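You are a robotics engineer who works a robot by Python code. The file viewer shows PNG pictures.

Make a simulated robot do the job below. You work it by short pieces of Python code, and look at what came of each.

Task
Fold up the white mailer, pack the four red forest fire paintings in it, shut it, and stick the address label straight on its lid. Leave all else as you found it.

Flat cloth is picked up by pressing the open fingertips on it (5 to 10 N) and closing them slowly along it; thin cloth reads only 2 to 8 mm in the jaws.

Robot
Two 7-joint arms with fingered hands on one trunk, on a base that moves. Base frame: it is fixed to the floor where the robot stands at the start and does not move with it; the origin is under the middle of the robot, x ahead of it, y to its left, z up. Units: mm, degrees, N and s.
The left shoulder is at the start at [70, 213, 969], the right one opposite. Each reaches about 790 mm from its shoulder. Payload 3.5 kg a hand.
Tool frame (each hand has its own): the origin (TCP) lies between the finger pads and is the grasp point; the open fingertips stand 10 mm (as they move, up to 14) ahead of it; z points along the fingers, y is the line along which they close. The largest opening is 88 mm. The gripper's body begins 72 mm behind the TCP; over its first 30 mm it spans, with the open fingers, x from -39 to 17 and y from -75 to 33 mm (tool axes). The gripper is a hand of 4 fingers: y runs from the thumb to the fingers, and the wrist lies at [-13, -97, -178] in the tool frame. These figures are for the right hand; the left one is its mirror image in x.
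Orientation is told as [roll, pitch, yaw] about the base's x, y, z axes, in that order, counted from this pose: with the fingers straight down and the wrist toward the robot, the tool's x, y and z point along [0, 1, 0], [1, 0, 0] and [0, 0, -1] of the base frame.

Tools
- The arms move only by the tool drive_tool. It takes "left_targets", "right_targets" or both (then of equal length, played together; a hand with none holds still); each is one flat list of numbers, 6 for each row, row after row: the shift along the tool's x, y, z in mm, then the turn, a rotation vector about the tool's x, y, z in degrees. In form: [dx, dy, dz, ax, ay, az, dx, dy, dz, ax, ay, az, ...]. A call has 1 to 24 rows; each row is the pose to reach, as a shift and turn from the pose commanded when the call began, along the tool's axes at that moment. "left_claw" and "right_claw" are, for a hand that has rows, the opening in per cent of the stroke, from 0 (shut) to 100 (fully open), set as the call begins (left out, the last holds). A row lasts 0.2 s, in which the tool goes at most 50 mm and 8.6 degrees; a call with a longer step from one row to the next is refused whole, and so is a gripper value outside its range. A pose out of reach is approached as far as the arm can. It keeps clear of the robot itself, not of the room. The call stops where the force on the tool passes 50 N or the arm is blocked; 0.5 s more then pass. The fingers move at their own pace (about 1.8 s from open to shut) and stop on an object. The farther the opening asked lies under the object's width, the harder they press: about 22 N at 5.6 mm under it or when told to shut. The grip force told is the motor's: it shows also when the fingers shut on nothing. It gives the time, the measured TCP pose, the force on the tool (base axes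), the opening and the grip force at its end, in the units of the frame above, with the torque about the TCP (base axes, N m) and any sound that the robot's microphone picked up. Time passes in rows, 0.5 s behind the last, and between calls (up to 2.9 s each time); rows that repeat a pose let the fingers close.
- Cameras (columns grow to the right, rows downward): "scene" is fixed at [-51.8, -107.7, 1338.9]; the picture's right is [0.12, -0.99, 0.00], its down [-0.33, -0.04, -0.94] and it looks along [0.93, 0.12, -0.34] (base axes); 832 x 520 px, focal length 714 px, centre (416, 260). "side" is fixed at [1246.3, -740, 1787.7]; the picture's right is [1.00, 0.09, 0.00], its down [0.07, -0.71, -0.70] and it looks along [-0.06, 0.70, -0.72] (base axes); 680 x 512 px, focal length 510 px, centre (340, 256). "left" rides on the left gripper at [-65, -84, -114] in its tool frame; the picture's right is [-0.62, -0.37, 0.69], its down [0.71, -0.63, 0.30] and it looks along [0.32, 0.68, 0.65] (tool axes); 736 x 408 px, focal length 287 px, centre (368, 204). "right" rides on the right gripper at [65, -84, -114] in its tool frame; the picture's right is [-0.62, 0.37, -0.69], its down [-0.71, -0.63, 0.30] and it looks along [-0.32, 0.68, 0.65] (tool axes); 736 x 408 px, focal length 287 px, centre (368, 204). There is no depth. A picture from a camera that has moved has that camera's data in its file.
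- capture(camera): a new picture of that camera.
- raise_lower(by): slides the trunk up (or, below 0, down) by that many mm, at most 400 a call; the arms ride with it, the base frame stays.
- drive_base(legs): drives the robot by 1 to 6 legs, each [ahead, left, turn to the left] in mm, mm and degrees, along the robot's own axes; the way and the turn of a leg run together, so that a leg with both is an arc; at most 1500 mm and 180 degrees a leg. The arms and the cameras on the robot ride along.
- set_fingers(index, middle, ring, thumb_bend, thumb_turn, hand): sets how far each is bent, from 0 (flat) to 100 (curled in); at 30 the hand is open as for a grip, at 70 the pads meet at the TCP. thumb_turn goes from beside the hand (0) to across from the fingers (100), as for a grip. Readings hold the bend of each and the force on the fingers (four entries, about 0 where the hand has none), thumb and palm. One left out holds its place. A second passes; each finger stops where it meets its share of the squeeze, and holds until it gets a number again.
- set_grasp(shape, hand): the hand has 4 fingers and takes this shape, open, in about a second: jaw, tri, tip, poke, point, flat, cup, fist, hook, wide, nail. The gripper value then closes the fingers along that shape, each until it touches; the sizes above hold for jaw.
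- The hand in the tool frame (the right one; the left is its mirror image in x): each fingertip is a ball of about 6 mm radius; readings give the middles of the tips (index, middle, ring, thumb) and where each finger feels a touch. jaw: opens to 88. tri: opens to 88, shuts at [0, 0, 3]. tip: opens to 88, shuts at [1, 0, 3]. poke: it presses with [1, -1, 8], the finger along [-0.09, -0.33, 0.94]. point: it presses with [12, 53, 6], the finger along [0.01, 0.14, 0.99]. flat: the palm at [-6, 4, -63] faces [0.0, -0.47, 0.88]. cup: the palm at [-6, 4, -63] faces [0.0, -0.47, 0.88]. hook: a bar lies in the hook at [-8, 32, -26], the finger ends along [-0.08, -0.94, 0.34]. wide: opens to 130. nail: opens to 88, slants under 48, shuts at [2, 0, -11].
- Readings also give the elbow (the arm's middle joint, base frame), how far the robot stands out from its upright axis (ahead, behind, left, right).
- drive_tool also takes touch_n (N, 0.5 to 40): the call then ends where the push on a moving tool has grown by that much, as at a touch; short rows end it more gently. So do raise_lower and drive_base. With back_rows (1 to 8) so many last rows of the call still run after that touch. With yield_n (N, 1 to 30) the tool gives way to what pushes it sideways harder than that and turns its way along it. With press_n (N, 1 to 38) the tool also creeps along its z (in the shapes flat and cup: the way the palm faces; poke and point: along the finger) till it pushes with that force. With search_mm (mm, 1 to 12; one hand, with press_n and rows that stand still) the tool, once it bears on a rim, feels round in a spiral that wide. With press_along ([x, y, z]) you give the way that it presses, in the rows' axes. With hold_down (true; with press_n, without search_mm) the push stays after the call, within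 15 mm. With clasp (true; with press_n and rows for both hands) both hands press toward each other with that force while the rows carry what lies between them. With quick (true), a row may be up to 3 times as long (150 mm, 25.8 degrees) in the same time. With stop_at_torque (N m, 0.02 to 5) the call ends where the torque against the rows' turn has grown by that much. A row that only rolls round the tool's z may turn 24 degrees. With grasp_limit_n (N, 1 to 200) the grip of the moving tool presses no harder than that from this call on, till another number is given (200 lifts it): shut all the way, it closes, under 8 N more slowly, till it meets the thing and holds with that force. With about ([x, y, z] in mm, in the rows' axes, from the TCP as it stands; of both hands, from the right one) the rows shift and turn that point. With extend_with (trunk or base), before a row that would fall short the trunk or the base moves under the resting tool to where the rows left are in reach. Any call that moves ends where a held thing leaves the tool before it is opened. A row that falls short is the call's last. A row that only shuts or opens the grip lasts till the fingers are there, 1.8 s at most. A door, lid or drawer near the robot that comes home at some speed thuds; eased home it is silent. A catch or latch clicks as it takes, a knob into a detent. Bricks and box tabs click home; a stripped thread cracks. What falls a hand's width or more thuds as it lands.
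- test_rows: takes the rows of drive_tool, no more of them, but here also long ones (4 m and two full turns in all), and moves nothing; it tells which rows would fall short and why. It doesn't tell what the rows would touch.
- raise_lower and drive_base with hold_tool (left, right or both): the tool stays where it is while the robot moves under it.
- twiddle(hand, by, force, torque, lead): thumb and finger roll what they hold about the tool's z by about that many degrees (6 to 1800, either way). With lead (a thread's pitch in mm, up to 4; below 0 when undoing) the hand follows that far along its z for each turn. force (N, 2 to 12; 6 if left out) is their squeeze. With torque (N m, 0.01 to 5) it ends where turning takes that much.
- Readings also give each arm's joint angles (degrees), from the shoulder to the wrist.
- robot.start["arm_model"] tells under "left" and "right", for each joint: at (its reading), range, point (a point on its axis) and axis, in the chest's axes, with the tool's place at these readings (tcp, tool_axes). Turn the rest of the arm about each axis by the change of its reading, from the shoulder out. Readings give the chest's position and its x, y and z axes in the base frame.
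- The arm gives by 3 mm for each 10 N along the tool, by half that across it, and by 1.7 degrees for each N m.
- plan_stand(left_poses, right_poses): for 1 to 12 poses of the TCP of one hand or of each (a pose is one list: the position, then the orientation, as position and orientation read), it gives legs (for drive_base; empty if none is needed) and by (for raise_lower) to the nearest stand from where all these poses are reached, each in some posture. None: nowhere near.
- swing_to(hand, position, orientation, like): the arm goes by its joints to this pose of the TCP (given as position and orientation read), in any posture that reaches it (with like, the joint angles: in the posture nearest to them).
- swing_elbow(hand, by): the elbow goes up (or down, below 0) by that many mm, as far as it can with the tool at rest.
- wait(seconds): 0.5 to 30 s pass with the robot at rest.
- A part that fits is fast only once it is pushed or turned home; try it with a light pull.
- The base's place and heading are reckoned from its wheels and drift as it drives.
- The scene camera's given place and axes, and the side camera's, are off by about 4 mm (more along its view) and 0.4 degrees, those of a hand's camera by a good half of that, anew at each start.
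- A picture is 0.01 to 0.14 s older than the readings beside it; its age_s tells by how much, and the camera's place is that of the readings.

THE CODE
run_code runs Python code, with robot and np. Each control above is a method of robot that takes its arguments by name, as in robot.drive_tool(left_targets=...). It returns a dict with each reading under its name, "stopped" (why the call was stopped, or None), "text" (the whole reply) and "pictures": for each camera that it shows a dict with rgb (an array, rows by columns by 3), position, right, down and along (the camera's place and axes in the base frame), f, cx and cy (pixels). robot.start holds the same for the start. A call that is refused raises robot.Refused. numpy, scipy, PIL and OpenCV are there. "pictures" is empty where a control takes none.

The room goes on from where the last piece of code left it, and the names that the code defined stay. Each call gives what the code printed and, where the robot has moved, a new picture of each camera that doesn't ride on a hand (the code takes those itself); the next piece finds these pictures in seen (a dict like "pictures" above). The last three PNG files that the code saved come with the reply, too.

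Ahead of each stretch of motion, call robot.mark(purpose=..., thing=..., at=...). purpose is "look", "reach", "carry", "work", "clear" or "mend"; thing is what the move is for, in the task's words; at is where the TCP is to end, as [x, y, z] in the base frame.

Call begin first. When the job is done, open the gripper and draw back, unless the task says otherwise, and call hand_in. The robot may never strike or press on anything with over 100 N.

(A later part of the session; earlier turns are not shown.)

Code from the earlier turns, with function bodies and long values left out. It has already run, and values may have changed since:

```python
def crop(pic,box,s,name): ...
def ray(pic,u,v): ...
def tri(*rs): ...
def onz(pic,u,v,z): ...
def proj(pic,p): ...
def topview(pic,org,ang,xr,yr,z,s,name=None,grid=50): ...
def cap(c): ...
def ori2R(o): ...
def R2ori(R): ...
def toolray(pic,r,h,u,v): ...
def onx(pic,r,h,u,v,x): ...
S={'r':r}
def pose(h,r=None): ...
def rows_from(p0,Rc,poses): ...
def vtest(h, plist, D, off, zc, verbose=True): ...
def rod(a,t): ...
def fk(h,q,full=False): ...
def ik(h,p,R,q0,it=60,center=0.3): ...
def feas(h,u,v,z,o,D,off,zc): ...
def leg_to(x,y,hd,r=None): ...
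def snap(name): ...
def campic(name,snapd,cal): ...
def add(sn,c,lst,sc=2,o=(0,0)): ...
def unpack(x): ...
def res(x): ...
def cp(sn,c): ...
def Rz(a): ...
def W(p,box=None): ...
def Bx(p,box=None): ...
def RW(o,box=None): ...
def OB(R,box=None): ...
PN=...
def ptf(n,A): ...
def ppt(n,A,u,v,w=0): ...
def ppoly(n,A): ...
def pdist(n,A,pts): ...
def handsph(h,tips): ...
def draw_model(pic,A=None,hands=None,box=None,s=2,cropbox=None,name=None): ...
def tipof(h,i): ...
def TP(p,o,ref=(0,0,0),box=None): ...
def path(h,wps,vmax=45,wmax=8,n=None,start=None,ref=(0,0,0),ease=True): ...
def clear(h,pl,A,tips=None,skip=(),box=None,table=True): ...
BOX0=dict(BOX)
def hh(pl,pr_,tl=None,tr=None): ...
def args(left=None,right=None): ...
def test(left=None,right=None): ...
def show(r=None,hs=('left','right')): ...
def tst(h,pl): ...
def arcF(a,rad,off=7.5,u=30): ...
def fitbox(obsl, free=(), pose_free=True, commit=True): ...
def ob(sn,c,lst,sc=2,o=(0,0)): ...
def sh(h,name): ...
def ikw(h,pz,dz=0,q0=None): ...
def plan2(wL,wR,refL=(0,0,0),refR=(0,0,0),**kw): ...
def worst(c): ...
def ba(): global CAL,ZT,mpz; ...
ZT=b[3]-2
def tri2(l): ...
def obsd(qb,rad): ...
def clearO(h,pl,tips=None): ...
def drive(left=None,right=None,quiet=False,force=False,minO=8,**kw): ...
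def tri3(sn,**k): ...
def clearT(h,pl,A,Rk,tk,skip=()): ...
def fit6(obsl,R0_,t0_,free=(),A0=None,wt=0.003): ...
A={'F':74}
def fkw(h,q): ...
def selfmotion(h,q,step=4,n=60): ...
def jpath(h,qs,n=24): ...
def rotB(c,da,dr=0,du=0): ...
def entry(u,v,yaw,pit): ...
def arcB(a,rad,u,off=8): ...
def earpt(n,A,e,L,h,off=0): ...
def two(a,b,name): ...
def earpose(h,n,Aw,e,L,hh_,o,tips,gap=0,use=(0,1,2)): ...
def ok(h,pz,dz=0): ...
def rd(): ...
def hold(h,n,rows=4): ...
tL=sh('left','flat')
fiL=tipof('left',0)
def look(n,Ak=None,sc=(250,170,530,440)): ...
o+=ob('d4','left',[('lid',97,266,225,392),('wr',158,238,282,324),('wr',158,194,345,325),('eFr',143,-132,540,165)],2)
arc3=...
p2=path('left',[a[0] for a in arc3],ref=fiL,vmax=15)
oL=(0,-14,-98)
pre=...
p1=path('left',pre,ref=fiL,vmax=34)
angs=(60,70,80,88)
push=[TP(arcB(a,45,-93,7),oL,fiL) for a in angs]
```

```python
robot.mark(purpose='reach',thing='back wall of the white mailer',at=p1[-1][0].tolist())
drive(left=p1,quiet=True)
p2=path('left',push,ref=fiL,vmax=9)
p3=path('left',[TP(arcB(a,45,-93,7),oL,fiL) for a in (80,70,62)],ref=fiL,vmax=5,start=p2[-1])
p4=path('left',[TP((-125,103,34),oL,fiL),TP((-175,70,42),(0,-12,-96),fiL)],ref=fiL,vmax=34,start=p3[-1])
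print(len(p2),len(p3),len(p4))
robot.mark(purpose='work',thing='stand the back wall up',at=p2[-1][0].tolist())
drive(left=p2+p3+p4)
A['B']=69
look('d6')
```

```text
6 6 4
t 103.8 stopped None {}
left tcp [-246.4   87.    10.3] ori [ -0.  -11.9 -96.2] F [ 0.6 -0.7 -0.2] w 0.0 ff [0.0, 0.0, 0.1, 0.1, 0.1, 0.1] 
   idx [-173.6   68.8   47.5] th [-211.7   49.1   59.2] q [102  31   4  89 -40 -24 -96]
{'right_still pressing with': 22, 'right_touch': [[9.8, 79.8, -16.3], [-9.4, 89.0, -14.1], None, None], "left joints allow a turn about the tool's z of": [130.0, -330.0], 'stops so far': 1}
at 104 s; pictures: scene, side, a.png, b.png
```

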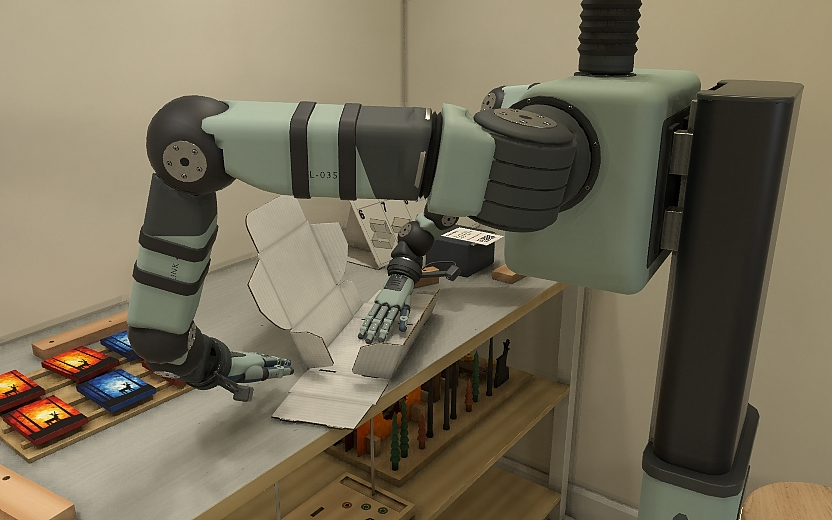

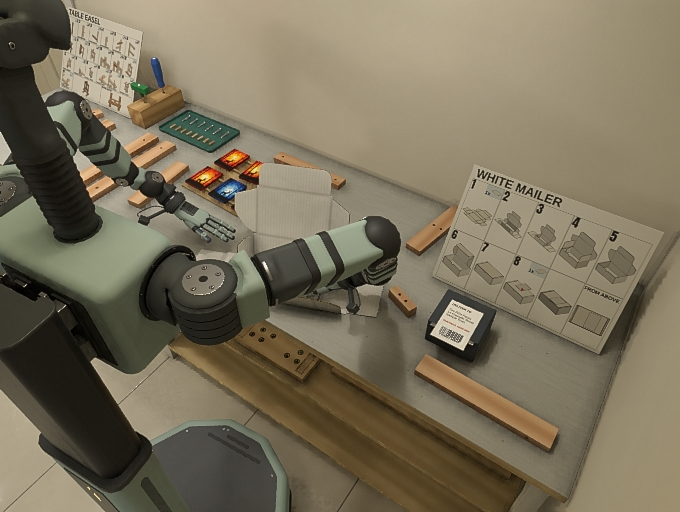

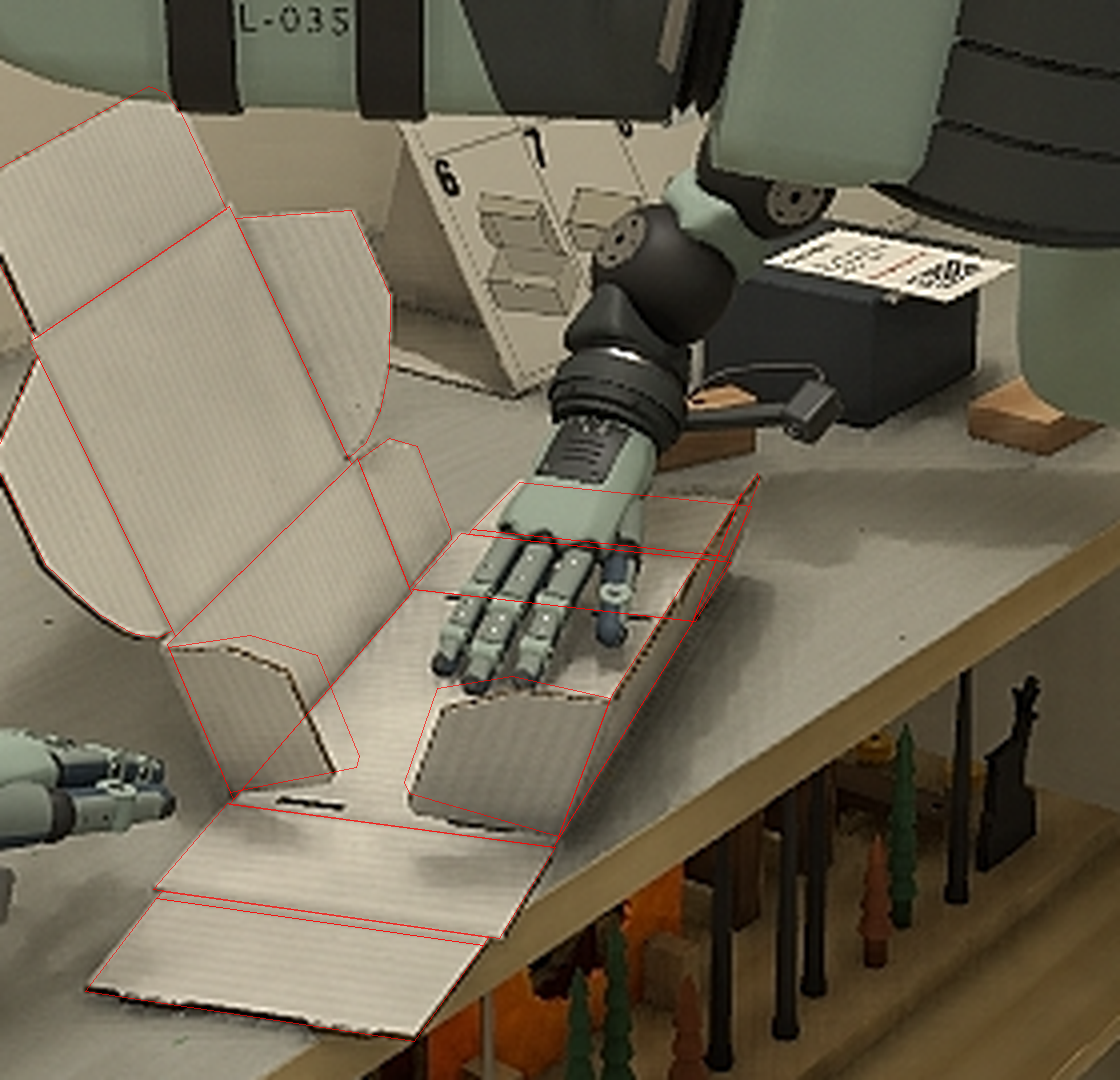

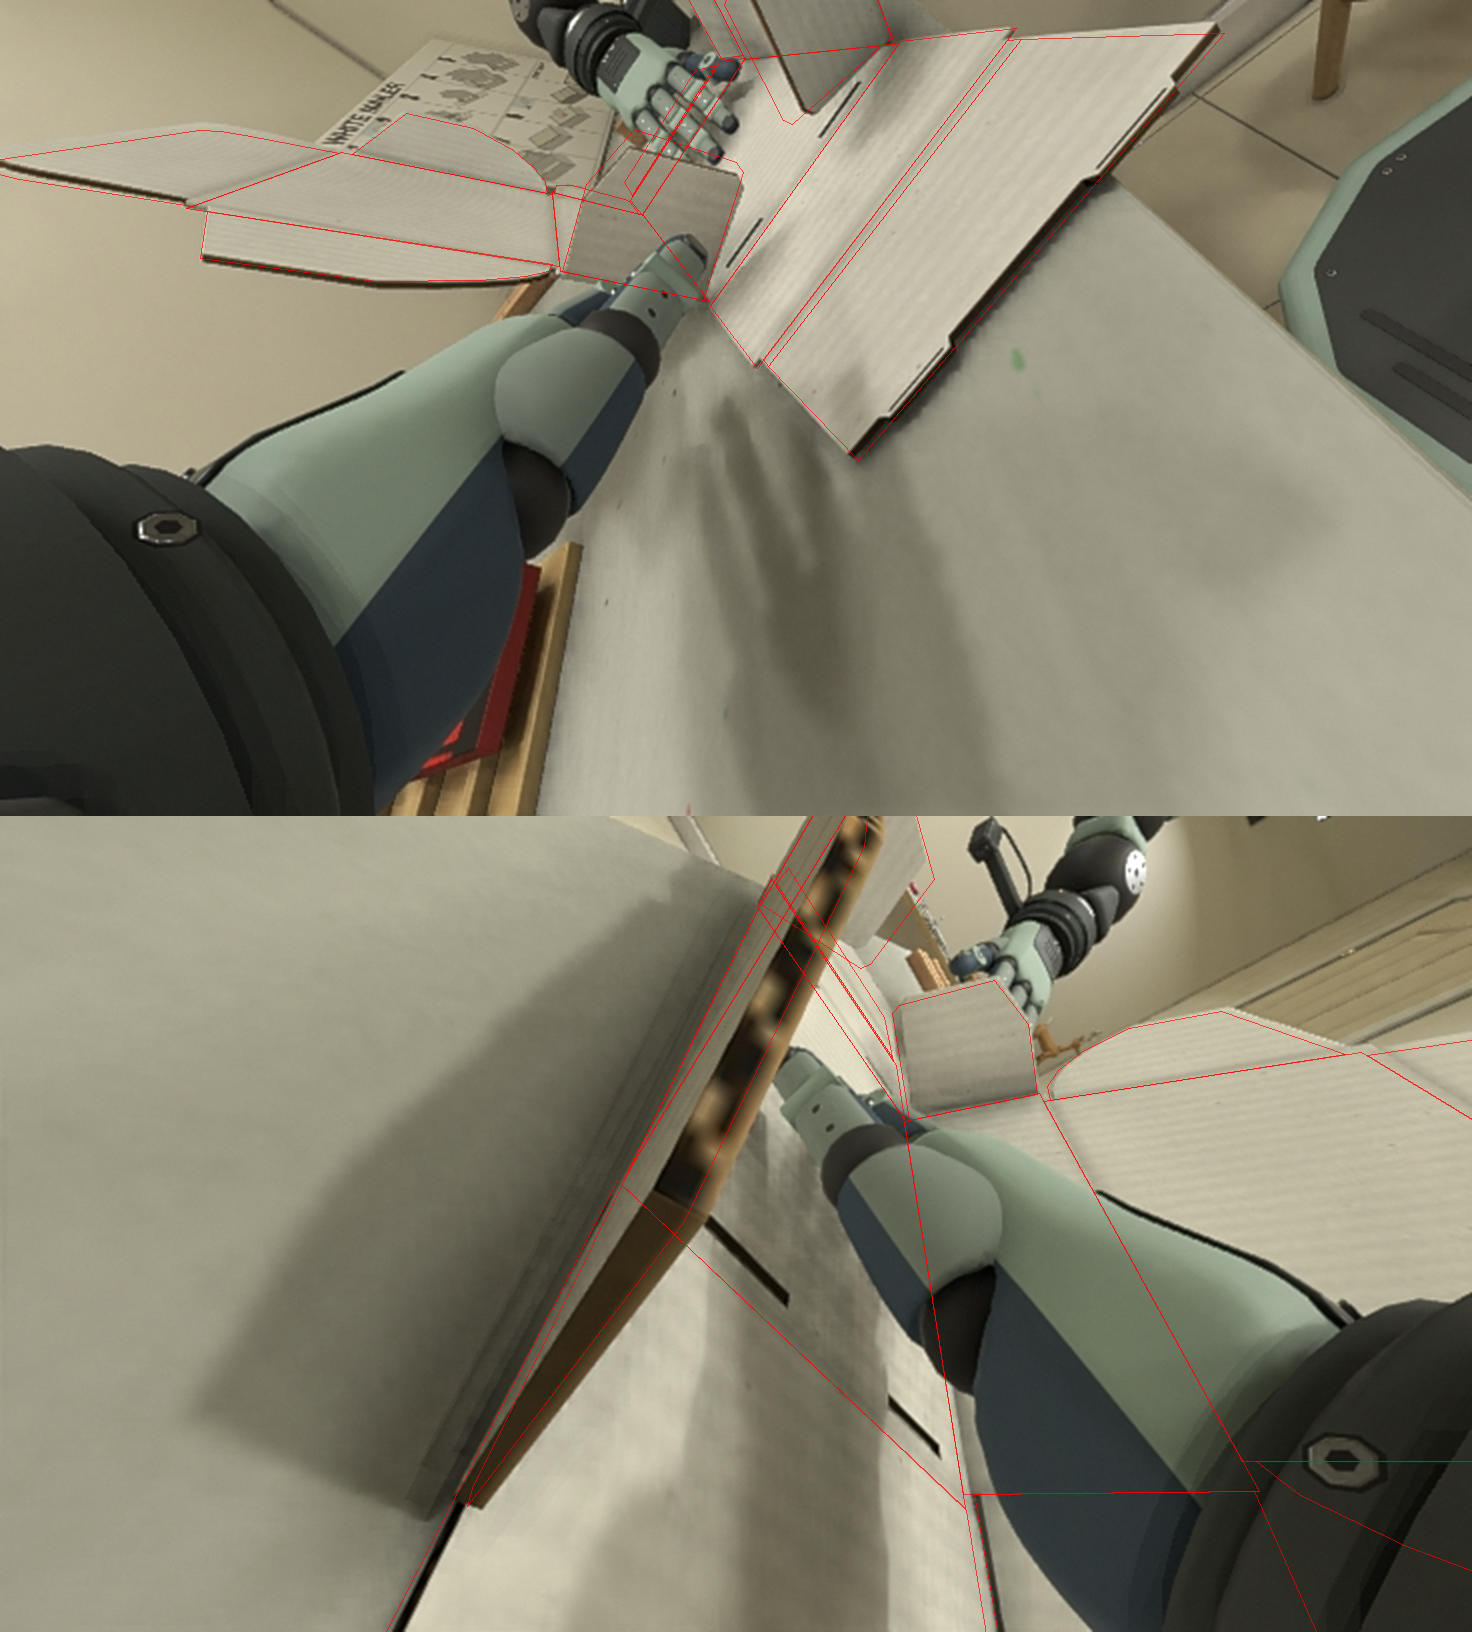

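```python
A.update(B=69,lid=-1.5,F=69,eFl=62,eBl=68)
pc=cp('d6','left')
E=np.array([Bx(onz(pc,x/2,y/2,ZT)) for x,y in((1112,181),(1290,338),(1468,495))]);print(E)
print([Bx(W([u,-116-.074*u,0],BOX0)) for u in(-350,-280,-200)])
tJ=sh('left','jaw');fj=np.array(tJ[1])
def flap_pt(a,rad,v,off=7,s=-1):
    n='l' if s<0 else 'r';return ppt('o'+n,{'o'+n:a},s*(109+rad),v,-off)
seq=[(0,TP((-275,-72,-10),(0,-52,-66),fj)),(0,TP((-262,-64,-24),(0,-55,-66),fj)),(0,TP((-238,-52,-24),(0,-55,-66),fj)),
 (8,TP((-237,-51,3),(0,-53,-66),fj)),(20,TP(flap_pt(18,122,-46,9),(0,-47,-68),fj)),(35,TP(flap_pt(33,120,-38,8),(0,-36,-72),fj)),(50,TP(flap_pt(49,120,-22),(0,-25,-80),fj)),(70,TP(flap_pt(70,120,-5),(0,-16,-88),fj)),(88,TP(flap_pt(88,120,3),(0,-12,-90),fj))]
for a,pz in seq:
    print(a,Bx(pz[0]+pz[1]@fj).round(),'th',Bx(pz[0]+pz[1]@tJ[3]).round(),clear('left',[pz],dict(A,ol=a),tips=tJ),clear('left',[pz],dict(A,ol=80),tips=tJ),ok('left',pz),tst('left',[pz])[:80])
```

```text
[[-252.8  -25.6    0. ]
 [-305.    -5.5    0. ]
 [-333.2    5.4    0. ]]
[array([-307.2,   -5.1,    0. ]), array([-242.1,  -31.2,    0. ]), array([-167.6,  -61. ,    0. ])]
0 [-275.  -72.  -10.] th [-329. -106.  -88.] [(22, 'midT', 'il')] [(36, 'ringT', 'table')] ([6, 60, 83, 88, -62, -40, -128], 0, 22) every row is in reach
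0 [-262.  -64.  -24.] th [-312.  -97. -105.] [(21, 'midT', 'il')] [(24, 'ringT', 'table')] ([3, 53, 89, 79, -63, -44, -125], 0, 21) every row is in reach
0 [-238.  -52.  -24.] th [-288.  -85. -105.] [(4, 'ringT', 'table')] [(4, 'ringT', 'table')] ([8, 52, 85, 80, -61, -40, -126], 0, 23) every row is in reach
8 [-237.  -51.    3.] th [-290.  -85.  -76.] [(4, 'ringT', 'table')] [(4, 'ringT', 'table')] ([15, 58, 77, 92, -60, -34, -130], 0, 24) every row is in reach
20 [-228.  -46.   30.] th [-289.  -81.  -42.] [(0, 'idx', 'il')] [(25, 'midT', 'table')] ([36, 65, 57, 106, -56, -24, -134], 0, 28) every row is in reach
35 [-214.  -38.   60.] th [-290.  -72.    2.] [(-1, 'idx', 'il')] [(50, 'thT', 'table')] ([78, 64, 19, 122, -51, -10, -133], 0, 22) every row is in reach
50 [-193.  -22.   87.] th [-282.  -47.   46.] [(-1, 'idx', 'il')] [(49, 'thT', 'table')] ([109, 49, -3, 128, -45, -2, -120], 0, 16) every row is in reach
70 [-157.   -5.  111.] th [-253.  -18.   86.] [(0, 'midT', 'il')] [(21, 'midT', 'il')] ([122, 30, -3, 128, -39, -1, -103], 0, 16) every row is in reach
88 [-120.    3.  121.] th [-219.   -6.  102.] [(0, 'midT', 'il')] [(-5, 'mid', 'il')] ([124, 26, 6, 126, -30, 1, -93], 0, 18) every row is in reach
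at 104 s; pictures: scene, side
```

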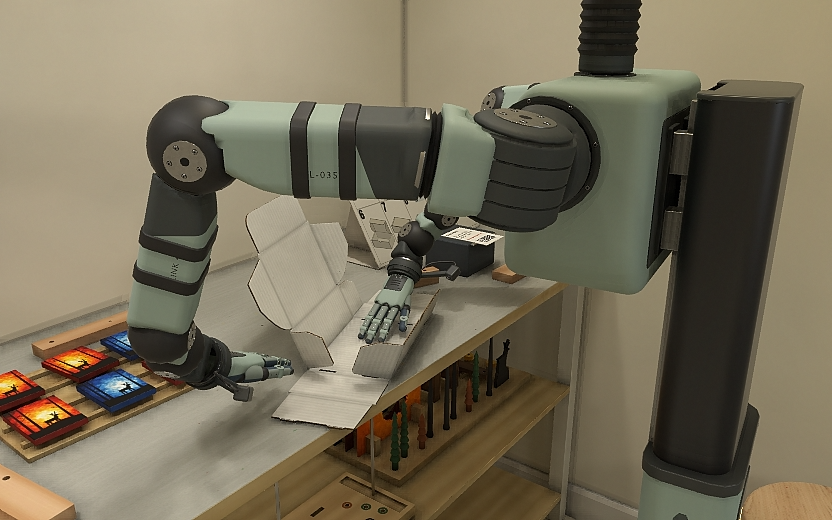

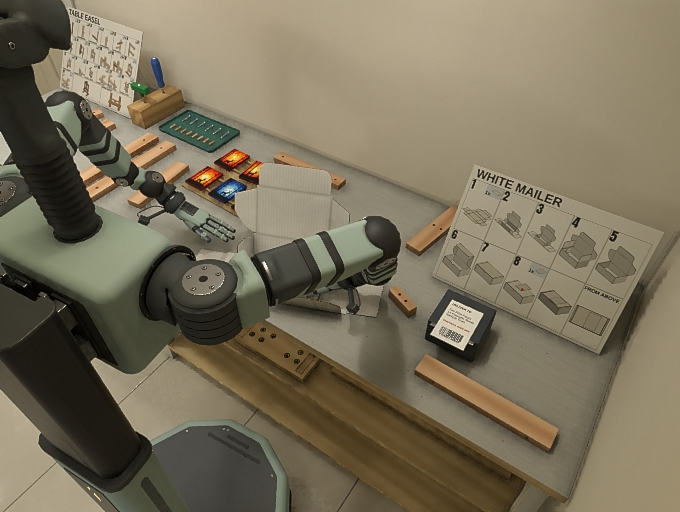

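```python
pA=TP((-290,-70,45),(0,-38,-70),fj)
p1=path('left',[TP((-255,10,65),(0,-22,-85),fj),pA],vmax=45)
print(len(p1),tst('left',p1),worst(clear('left',p1,A)),clear('left',[pA],A,tips=tJ))
robot.mark(purpose='reach',thing='left side flap of the white mailer',at=seq[2][1][0].tolist())
drive(left=p1)
S['r']=robot.set_grasp(shape='jaw',hand='left');print(S['r']['left_fingertips'])
p2=path('left',[TP((-278,-72,-8),(0,-51,-66),fj),TP((-262,-65,-24),(0,-55,-66),fj),TP((-239,-54,-24),(0,-55,-66),fj)],ref=fj,vmax=28)
c=clear('left',p2,A,tips=tJ);print(len(p2),c,tst('left',p2))
assert min(x[0] for x in c)>3
drive(left=p2)
look('d7',sc=(250,230,530,500))
```

```text
7 every row is in reach (0, (46, 'ringT', 'wl'), [46, 68, 84, 90, 89, 83, 76]) [(53, 'midT', 'il')]
t 105.9 stopped None {}
left tcp [-324.3  -92.9   17.2] ori [ -0.3 -37.9 -69.9] F [-0.3  0.7 -0.7] w 0.0 ff [0.0, 0.0, 0.1, 0.0, 0.0, 0.0] 
   idx [-273.3  -85.    83.3] th [-300.3 -120.1   78.2] q [  74   67    5  115  -67  -22 -132]
{'right_still pressing with': 22, 'right_touch': [[10.1, 79.5, -15.5], [-9.1, 87.4, -14.6], None, None], "left joints allow a turn about the tool's z of": [70.0, -100.0], 'stops so far': 1}
[[-4.9, 52.1, 1.1], [8.9, 51.8, 3.4], [23.0, 54.8, -1.3], [-10.9, -42.7, 2.9]]
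6 [(44, 'midT', 'il'), (31, 'midT', 'il'), (25, 'midT', 'il'), (23, 'midT', 'il'), (16, 'ringT', 'table'), (6, 'ringT', 'table')] every row is in reach
t 108.5 stopped None {}
left tcp [-265.6  -73.9  -64.5] ori [ -0.1 -55.1 -65.9] F [0.  0.  0.2] w 80.1 ff [0.0, 0.0, 0.0, 0.0, 0.1, 0.0] 
   idx [-235.5  -65.9  -26.2] th [-291.2  -85.1 -105.8] q [  18   49   66   76  -76  -32 -118]
{'right_still pressing with': 22, 'right_touch': [[10.2, 80.2, -16.5], [-8.6, 88.2, -13.8], None, None], "left joints allow a turn about the tool's z of": [70.0, -140.0], 'stops so far': 1}
at 109 s; pictures: scene, side, a.png, b.png
```

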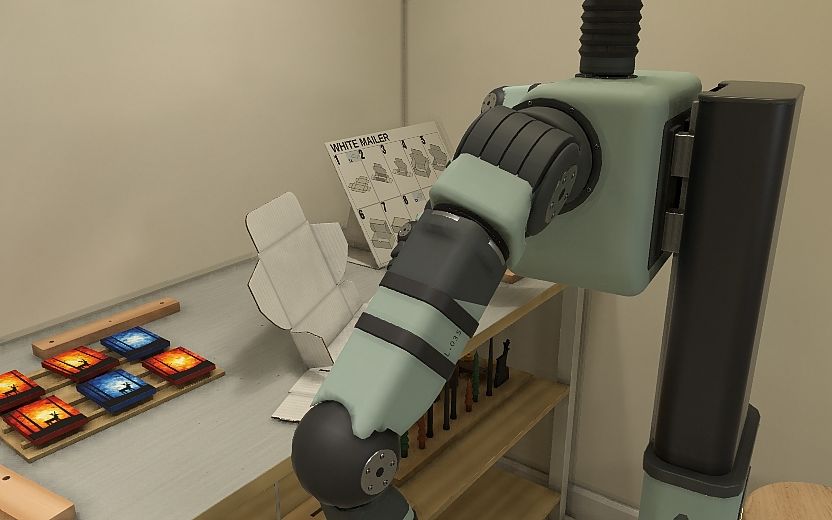

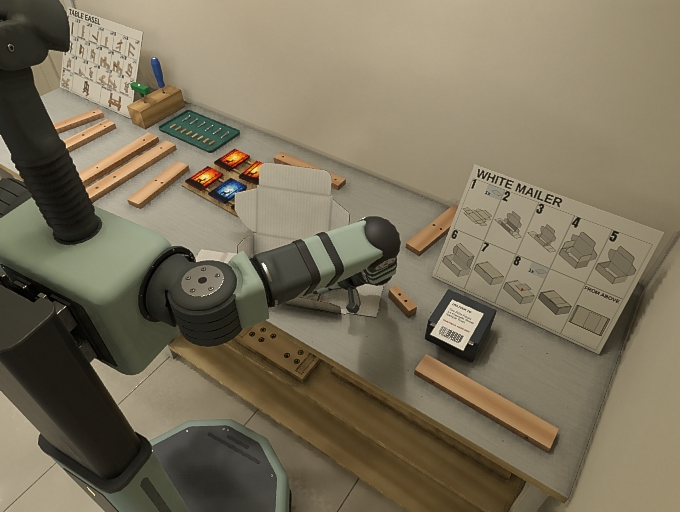

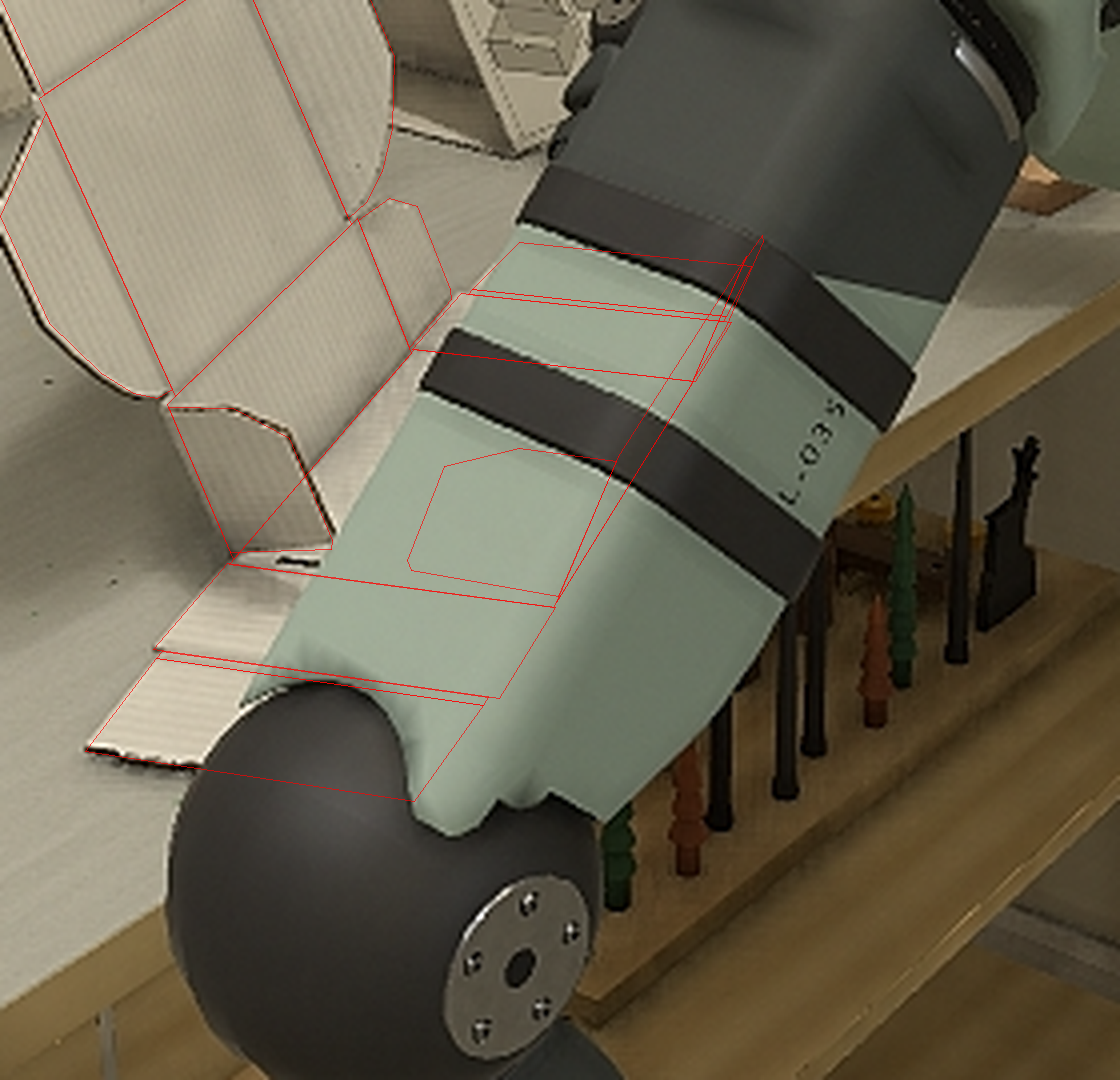

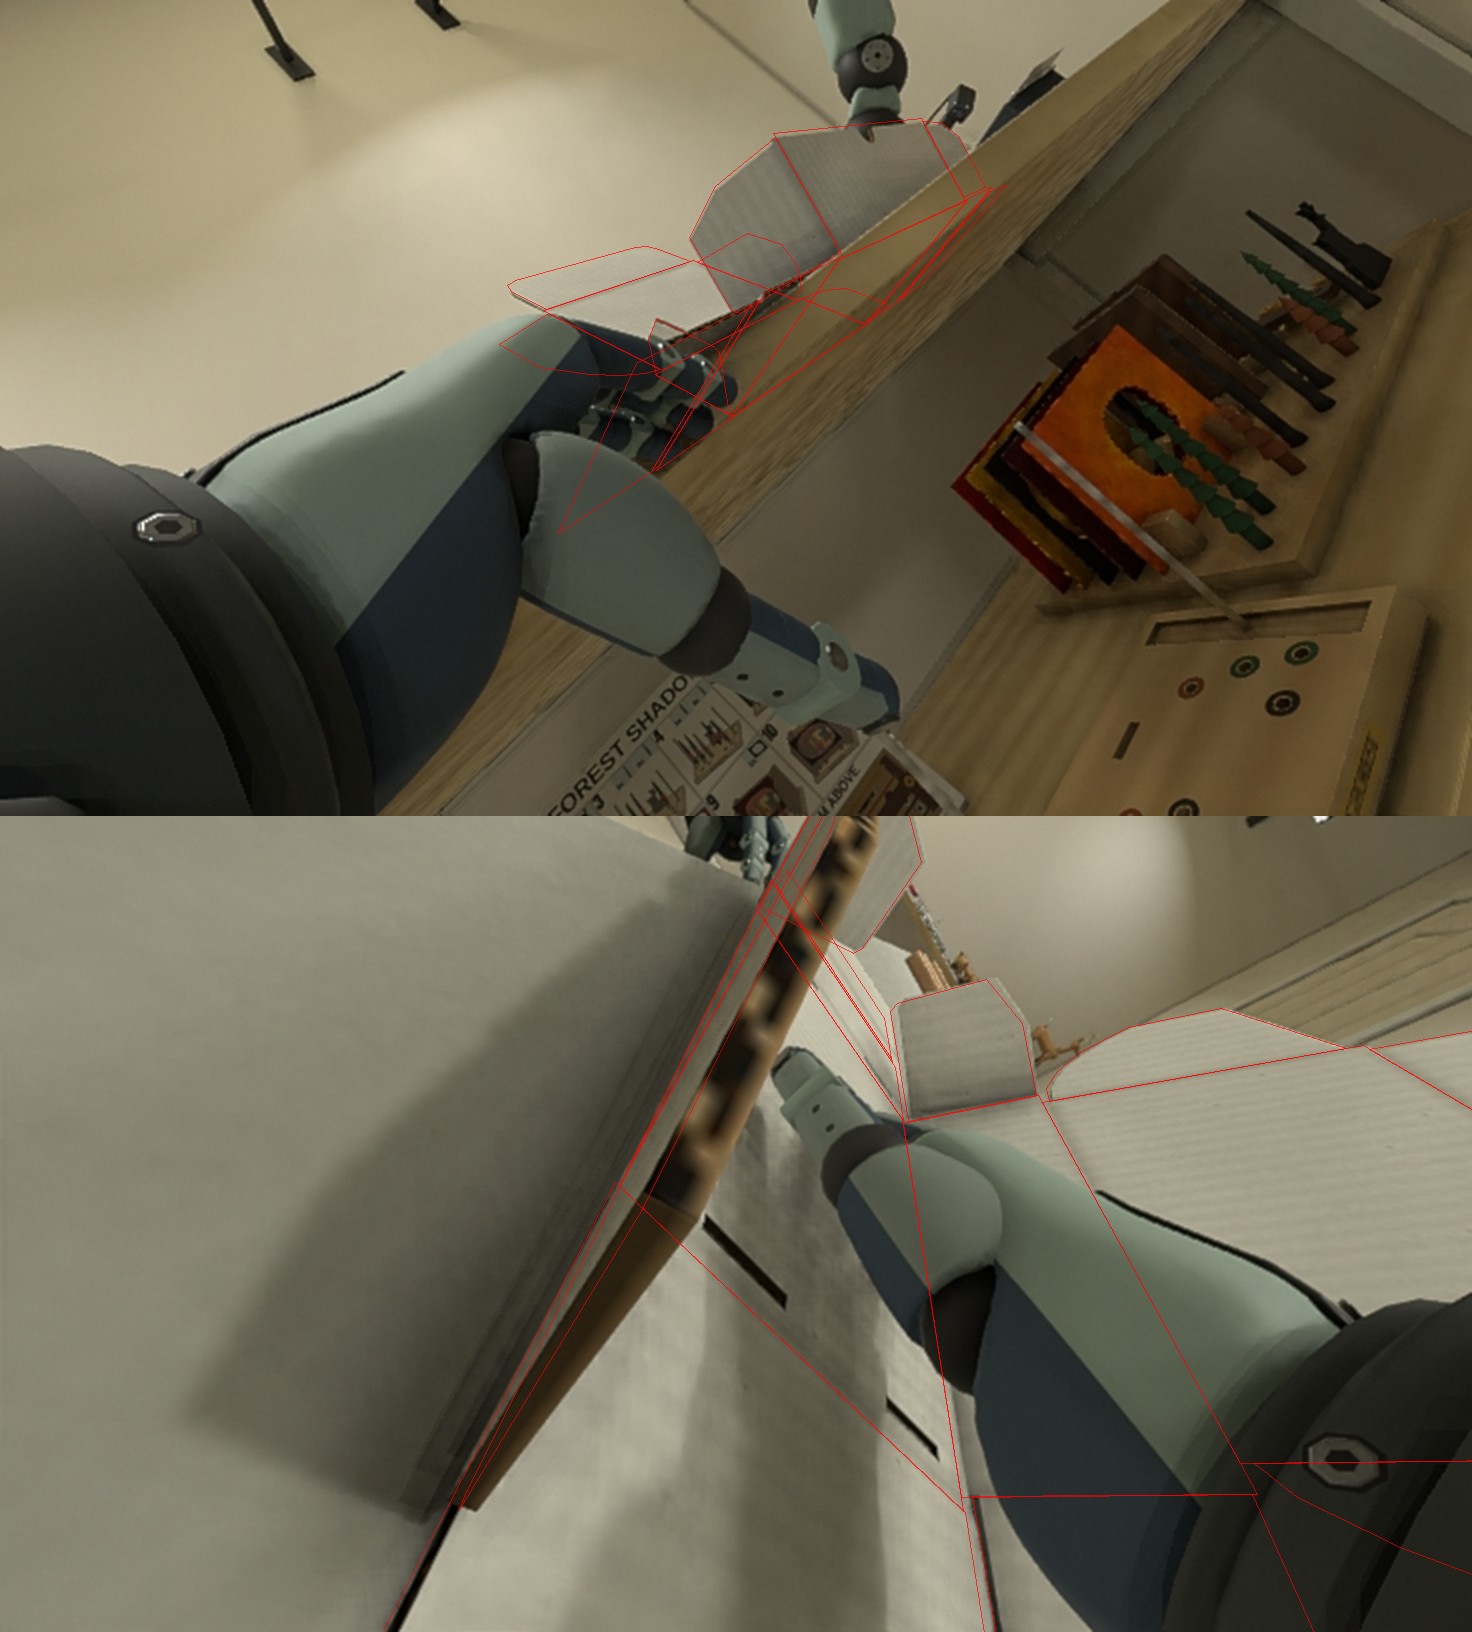

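```python
wps=[TP((-238,-53,3),(0,-54,-66),fj)]+[s[1] for s in seq[4:7]]
p3=path('left',wps,ref=fj,vmax=20,wmax=5);print(len(p3),tst('left',p3))
print([c for c in clear('left',p3,dict(A,ol=85),tips=tJ)])
robot.mark(purpose='work',thing='raise the left side wall',at=seq[-1][1][0].tolist())
drive(left=p3)
look('d8',dict(A,ol=50),sc=(250,200,530,470))
```

```text
10 every row is in reach
[(6, 'ringT', 'table'), (5, 'ringT', 'table'), (15, 'ringT', 'table'), (26, 'midT', 'table'), (38, 'midT', 'table'), (48, 'midT', 'table'), (48, 'thT', 'table'), (45, 'thT', 'table'), (46, 'thT', 'table'), (49, 'thT', 'table')]
t 113.8 stopped None {}
left tcp [-237.3  -38.5   70.8] ori [  0.3 -25.2 -79.8] F [-1.9  0.9 -1.2] w 80.1 ff [0.0, 1.0, 0.0, 0.0, 0.0, 0.0] 
   idx [-191.3  -35.3   88.6] th [-281.4  -46.2   48.9] q [  72   80   60  130   -2   -4 -129]
{'left_touch': [None, [8.2, 61.5, -12.9], None, None], 'right_still pressing with': 22, 'right_touch': [[9.9, 80.0, -15.1], [-9.2, 89.3, -13.7], None, None], "left joints allow a turn about the tool's z of": [70.0, -50.0], 'stops so far': 1}
at 114 s; pictures: scene, side, a.png, b.png
```

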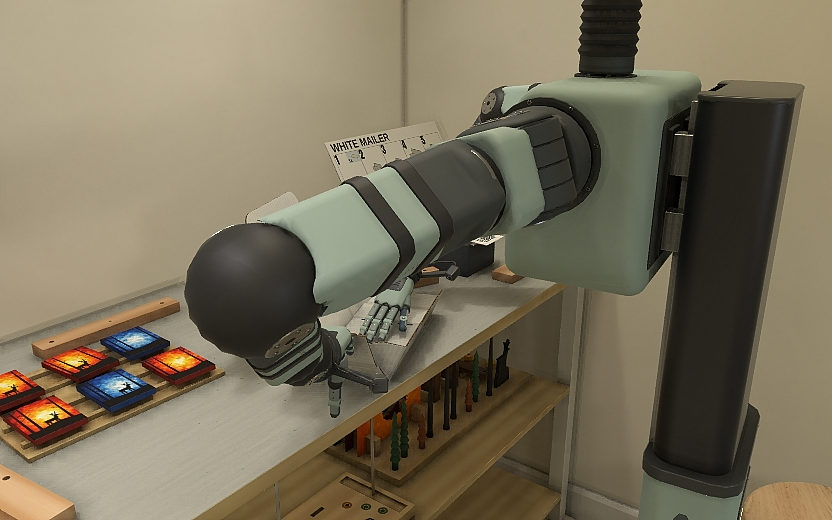

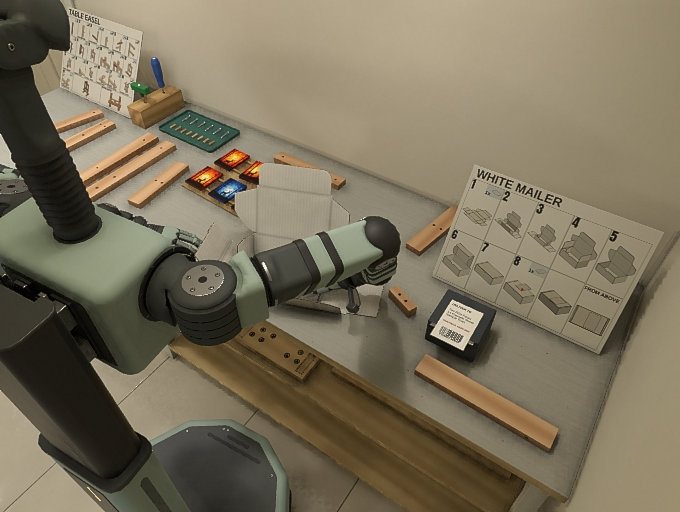

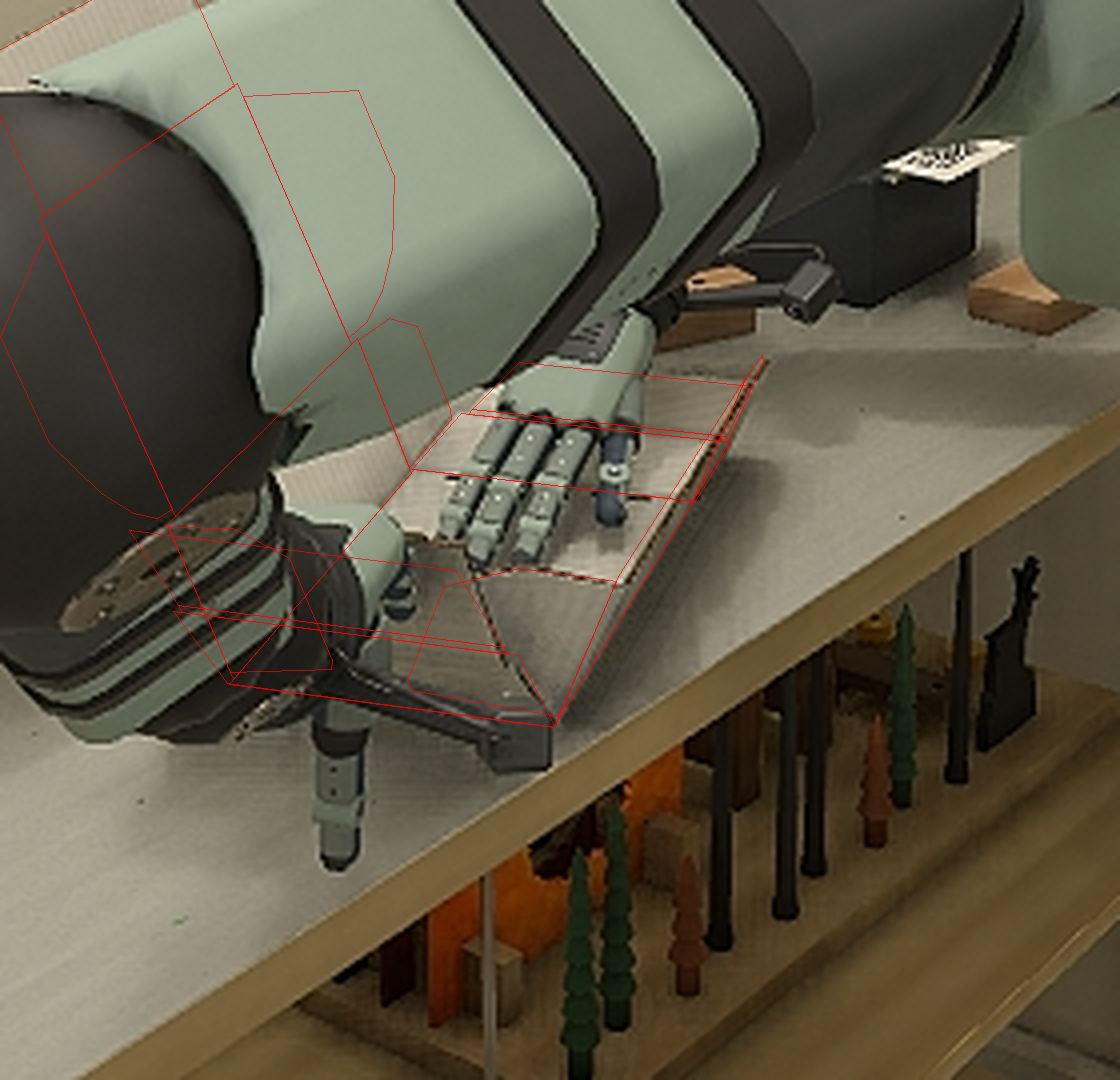

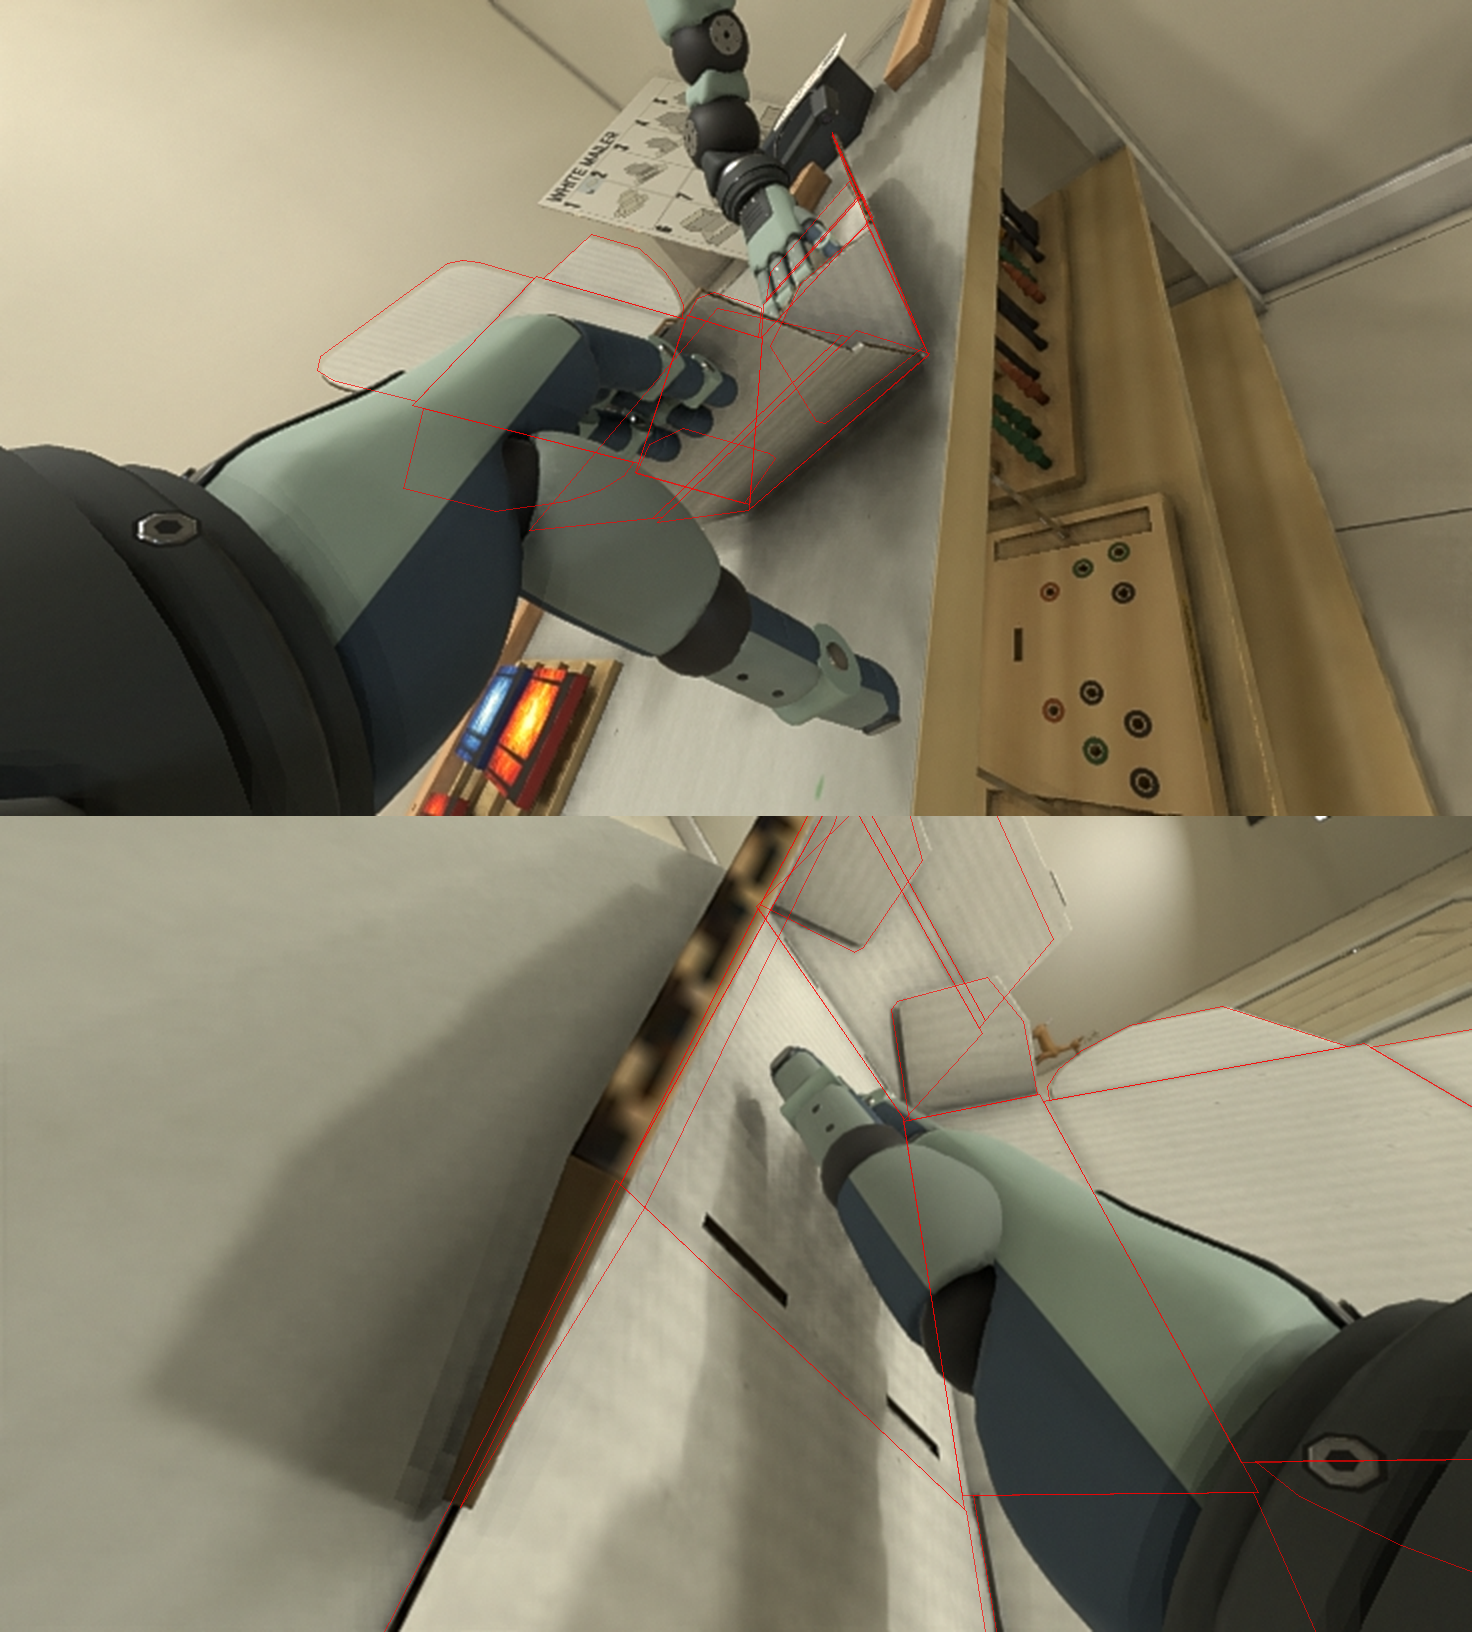

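```python
wps=[TP(flap_pt(70,118,-5),(0,-18,-87),fj),TP((-112,4,118),(0,-14,-90),fj)]
p3=path('left',wps,ref=fj,vmax=18,wmax=5);print(len(p3),tst('left',p3))
drive(left=p3)
look('d9',dict(A,ol=88,tl=6,il=6,eFl=88,eBl=88),sc=(250,200,530,470))
```

```text
7 every row is in reach
t 117.9 stopped None {}
left tcp [-159.2   -6.5  109.4] ori [ -0.4 -14.  -89.8] F [-1.5  0.5  0.1] w 79.6 ff [0.1, 0.9, 0.1, 0.1, 0.1, 0.0] 
   idx [-110.8  -11.4  118. ] th [-207.3   -6.5   96.6] q [  87   60   70  126   23    0 -107]
{'left_touch': [None, [5.1, 55.3, 4.7], None, None], 'right_still pressing with': 22, 'right_touch': [[9.6, 80.1, -15.6], [-9.4, 89.0, -13.8], None, None], "left joints allow a turn about the tool's z of": [120.0, -50.0], 'stops so far': 1}
at 118 s; pictures: scene, side, a.png, b.png
```

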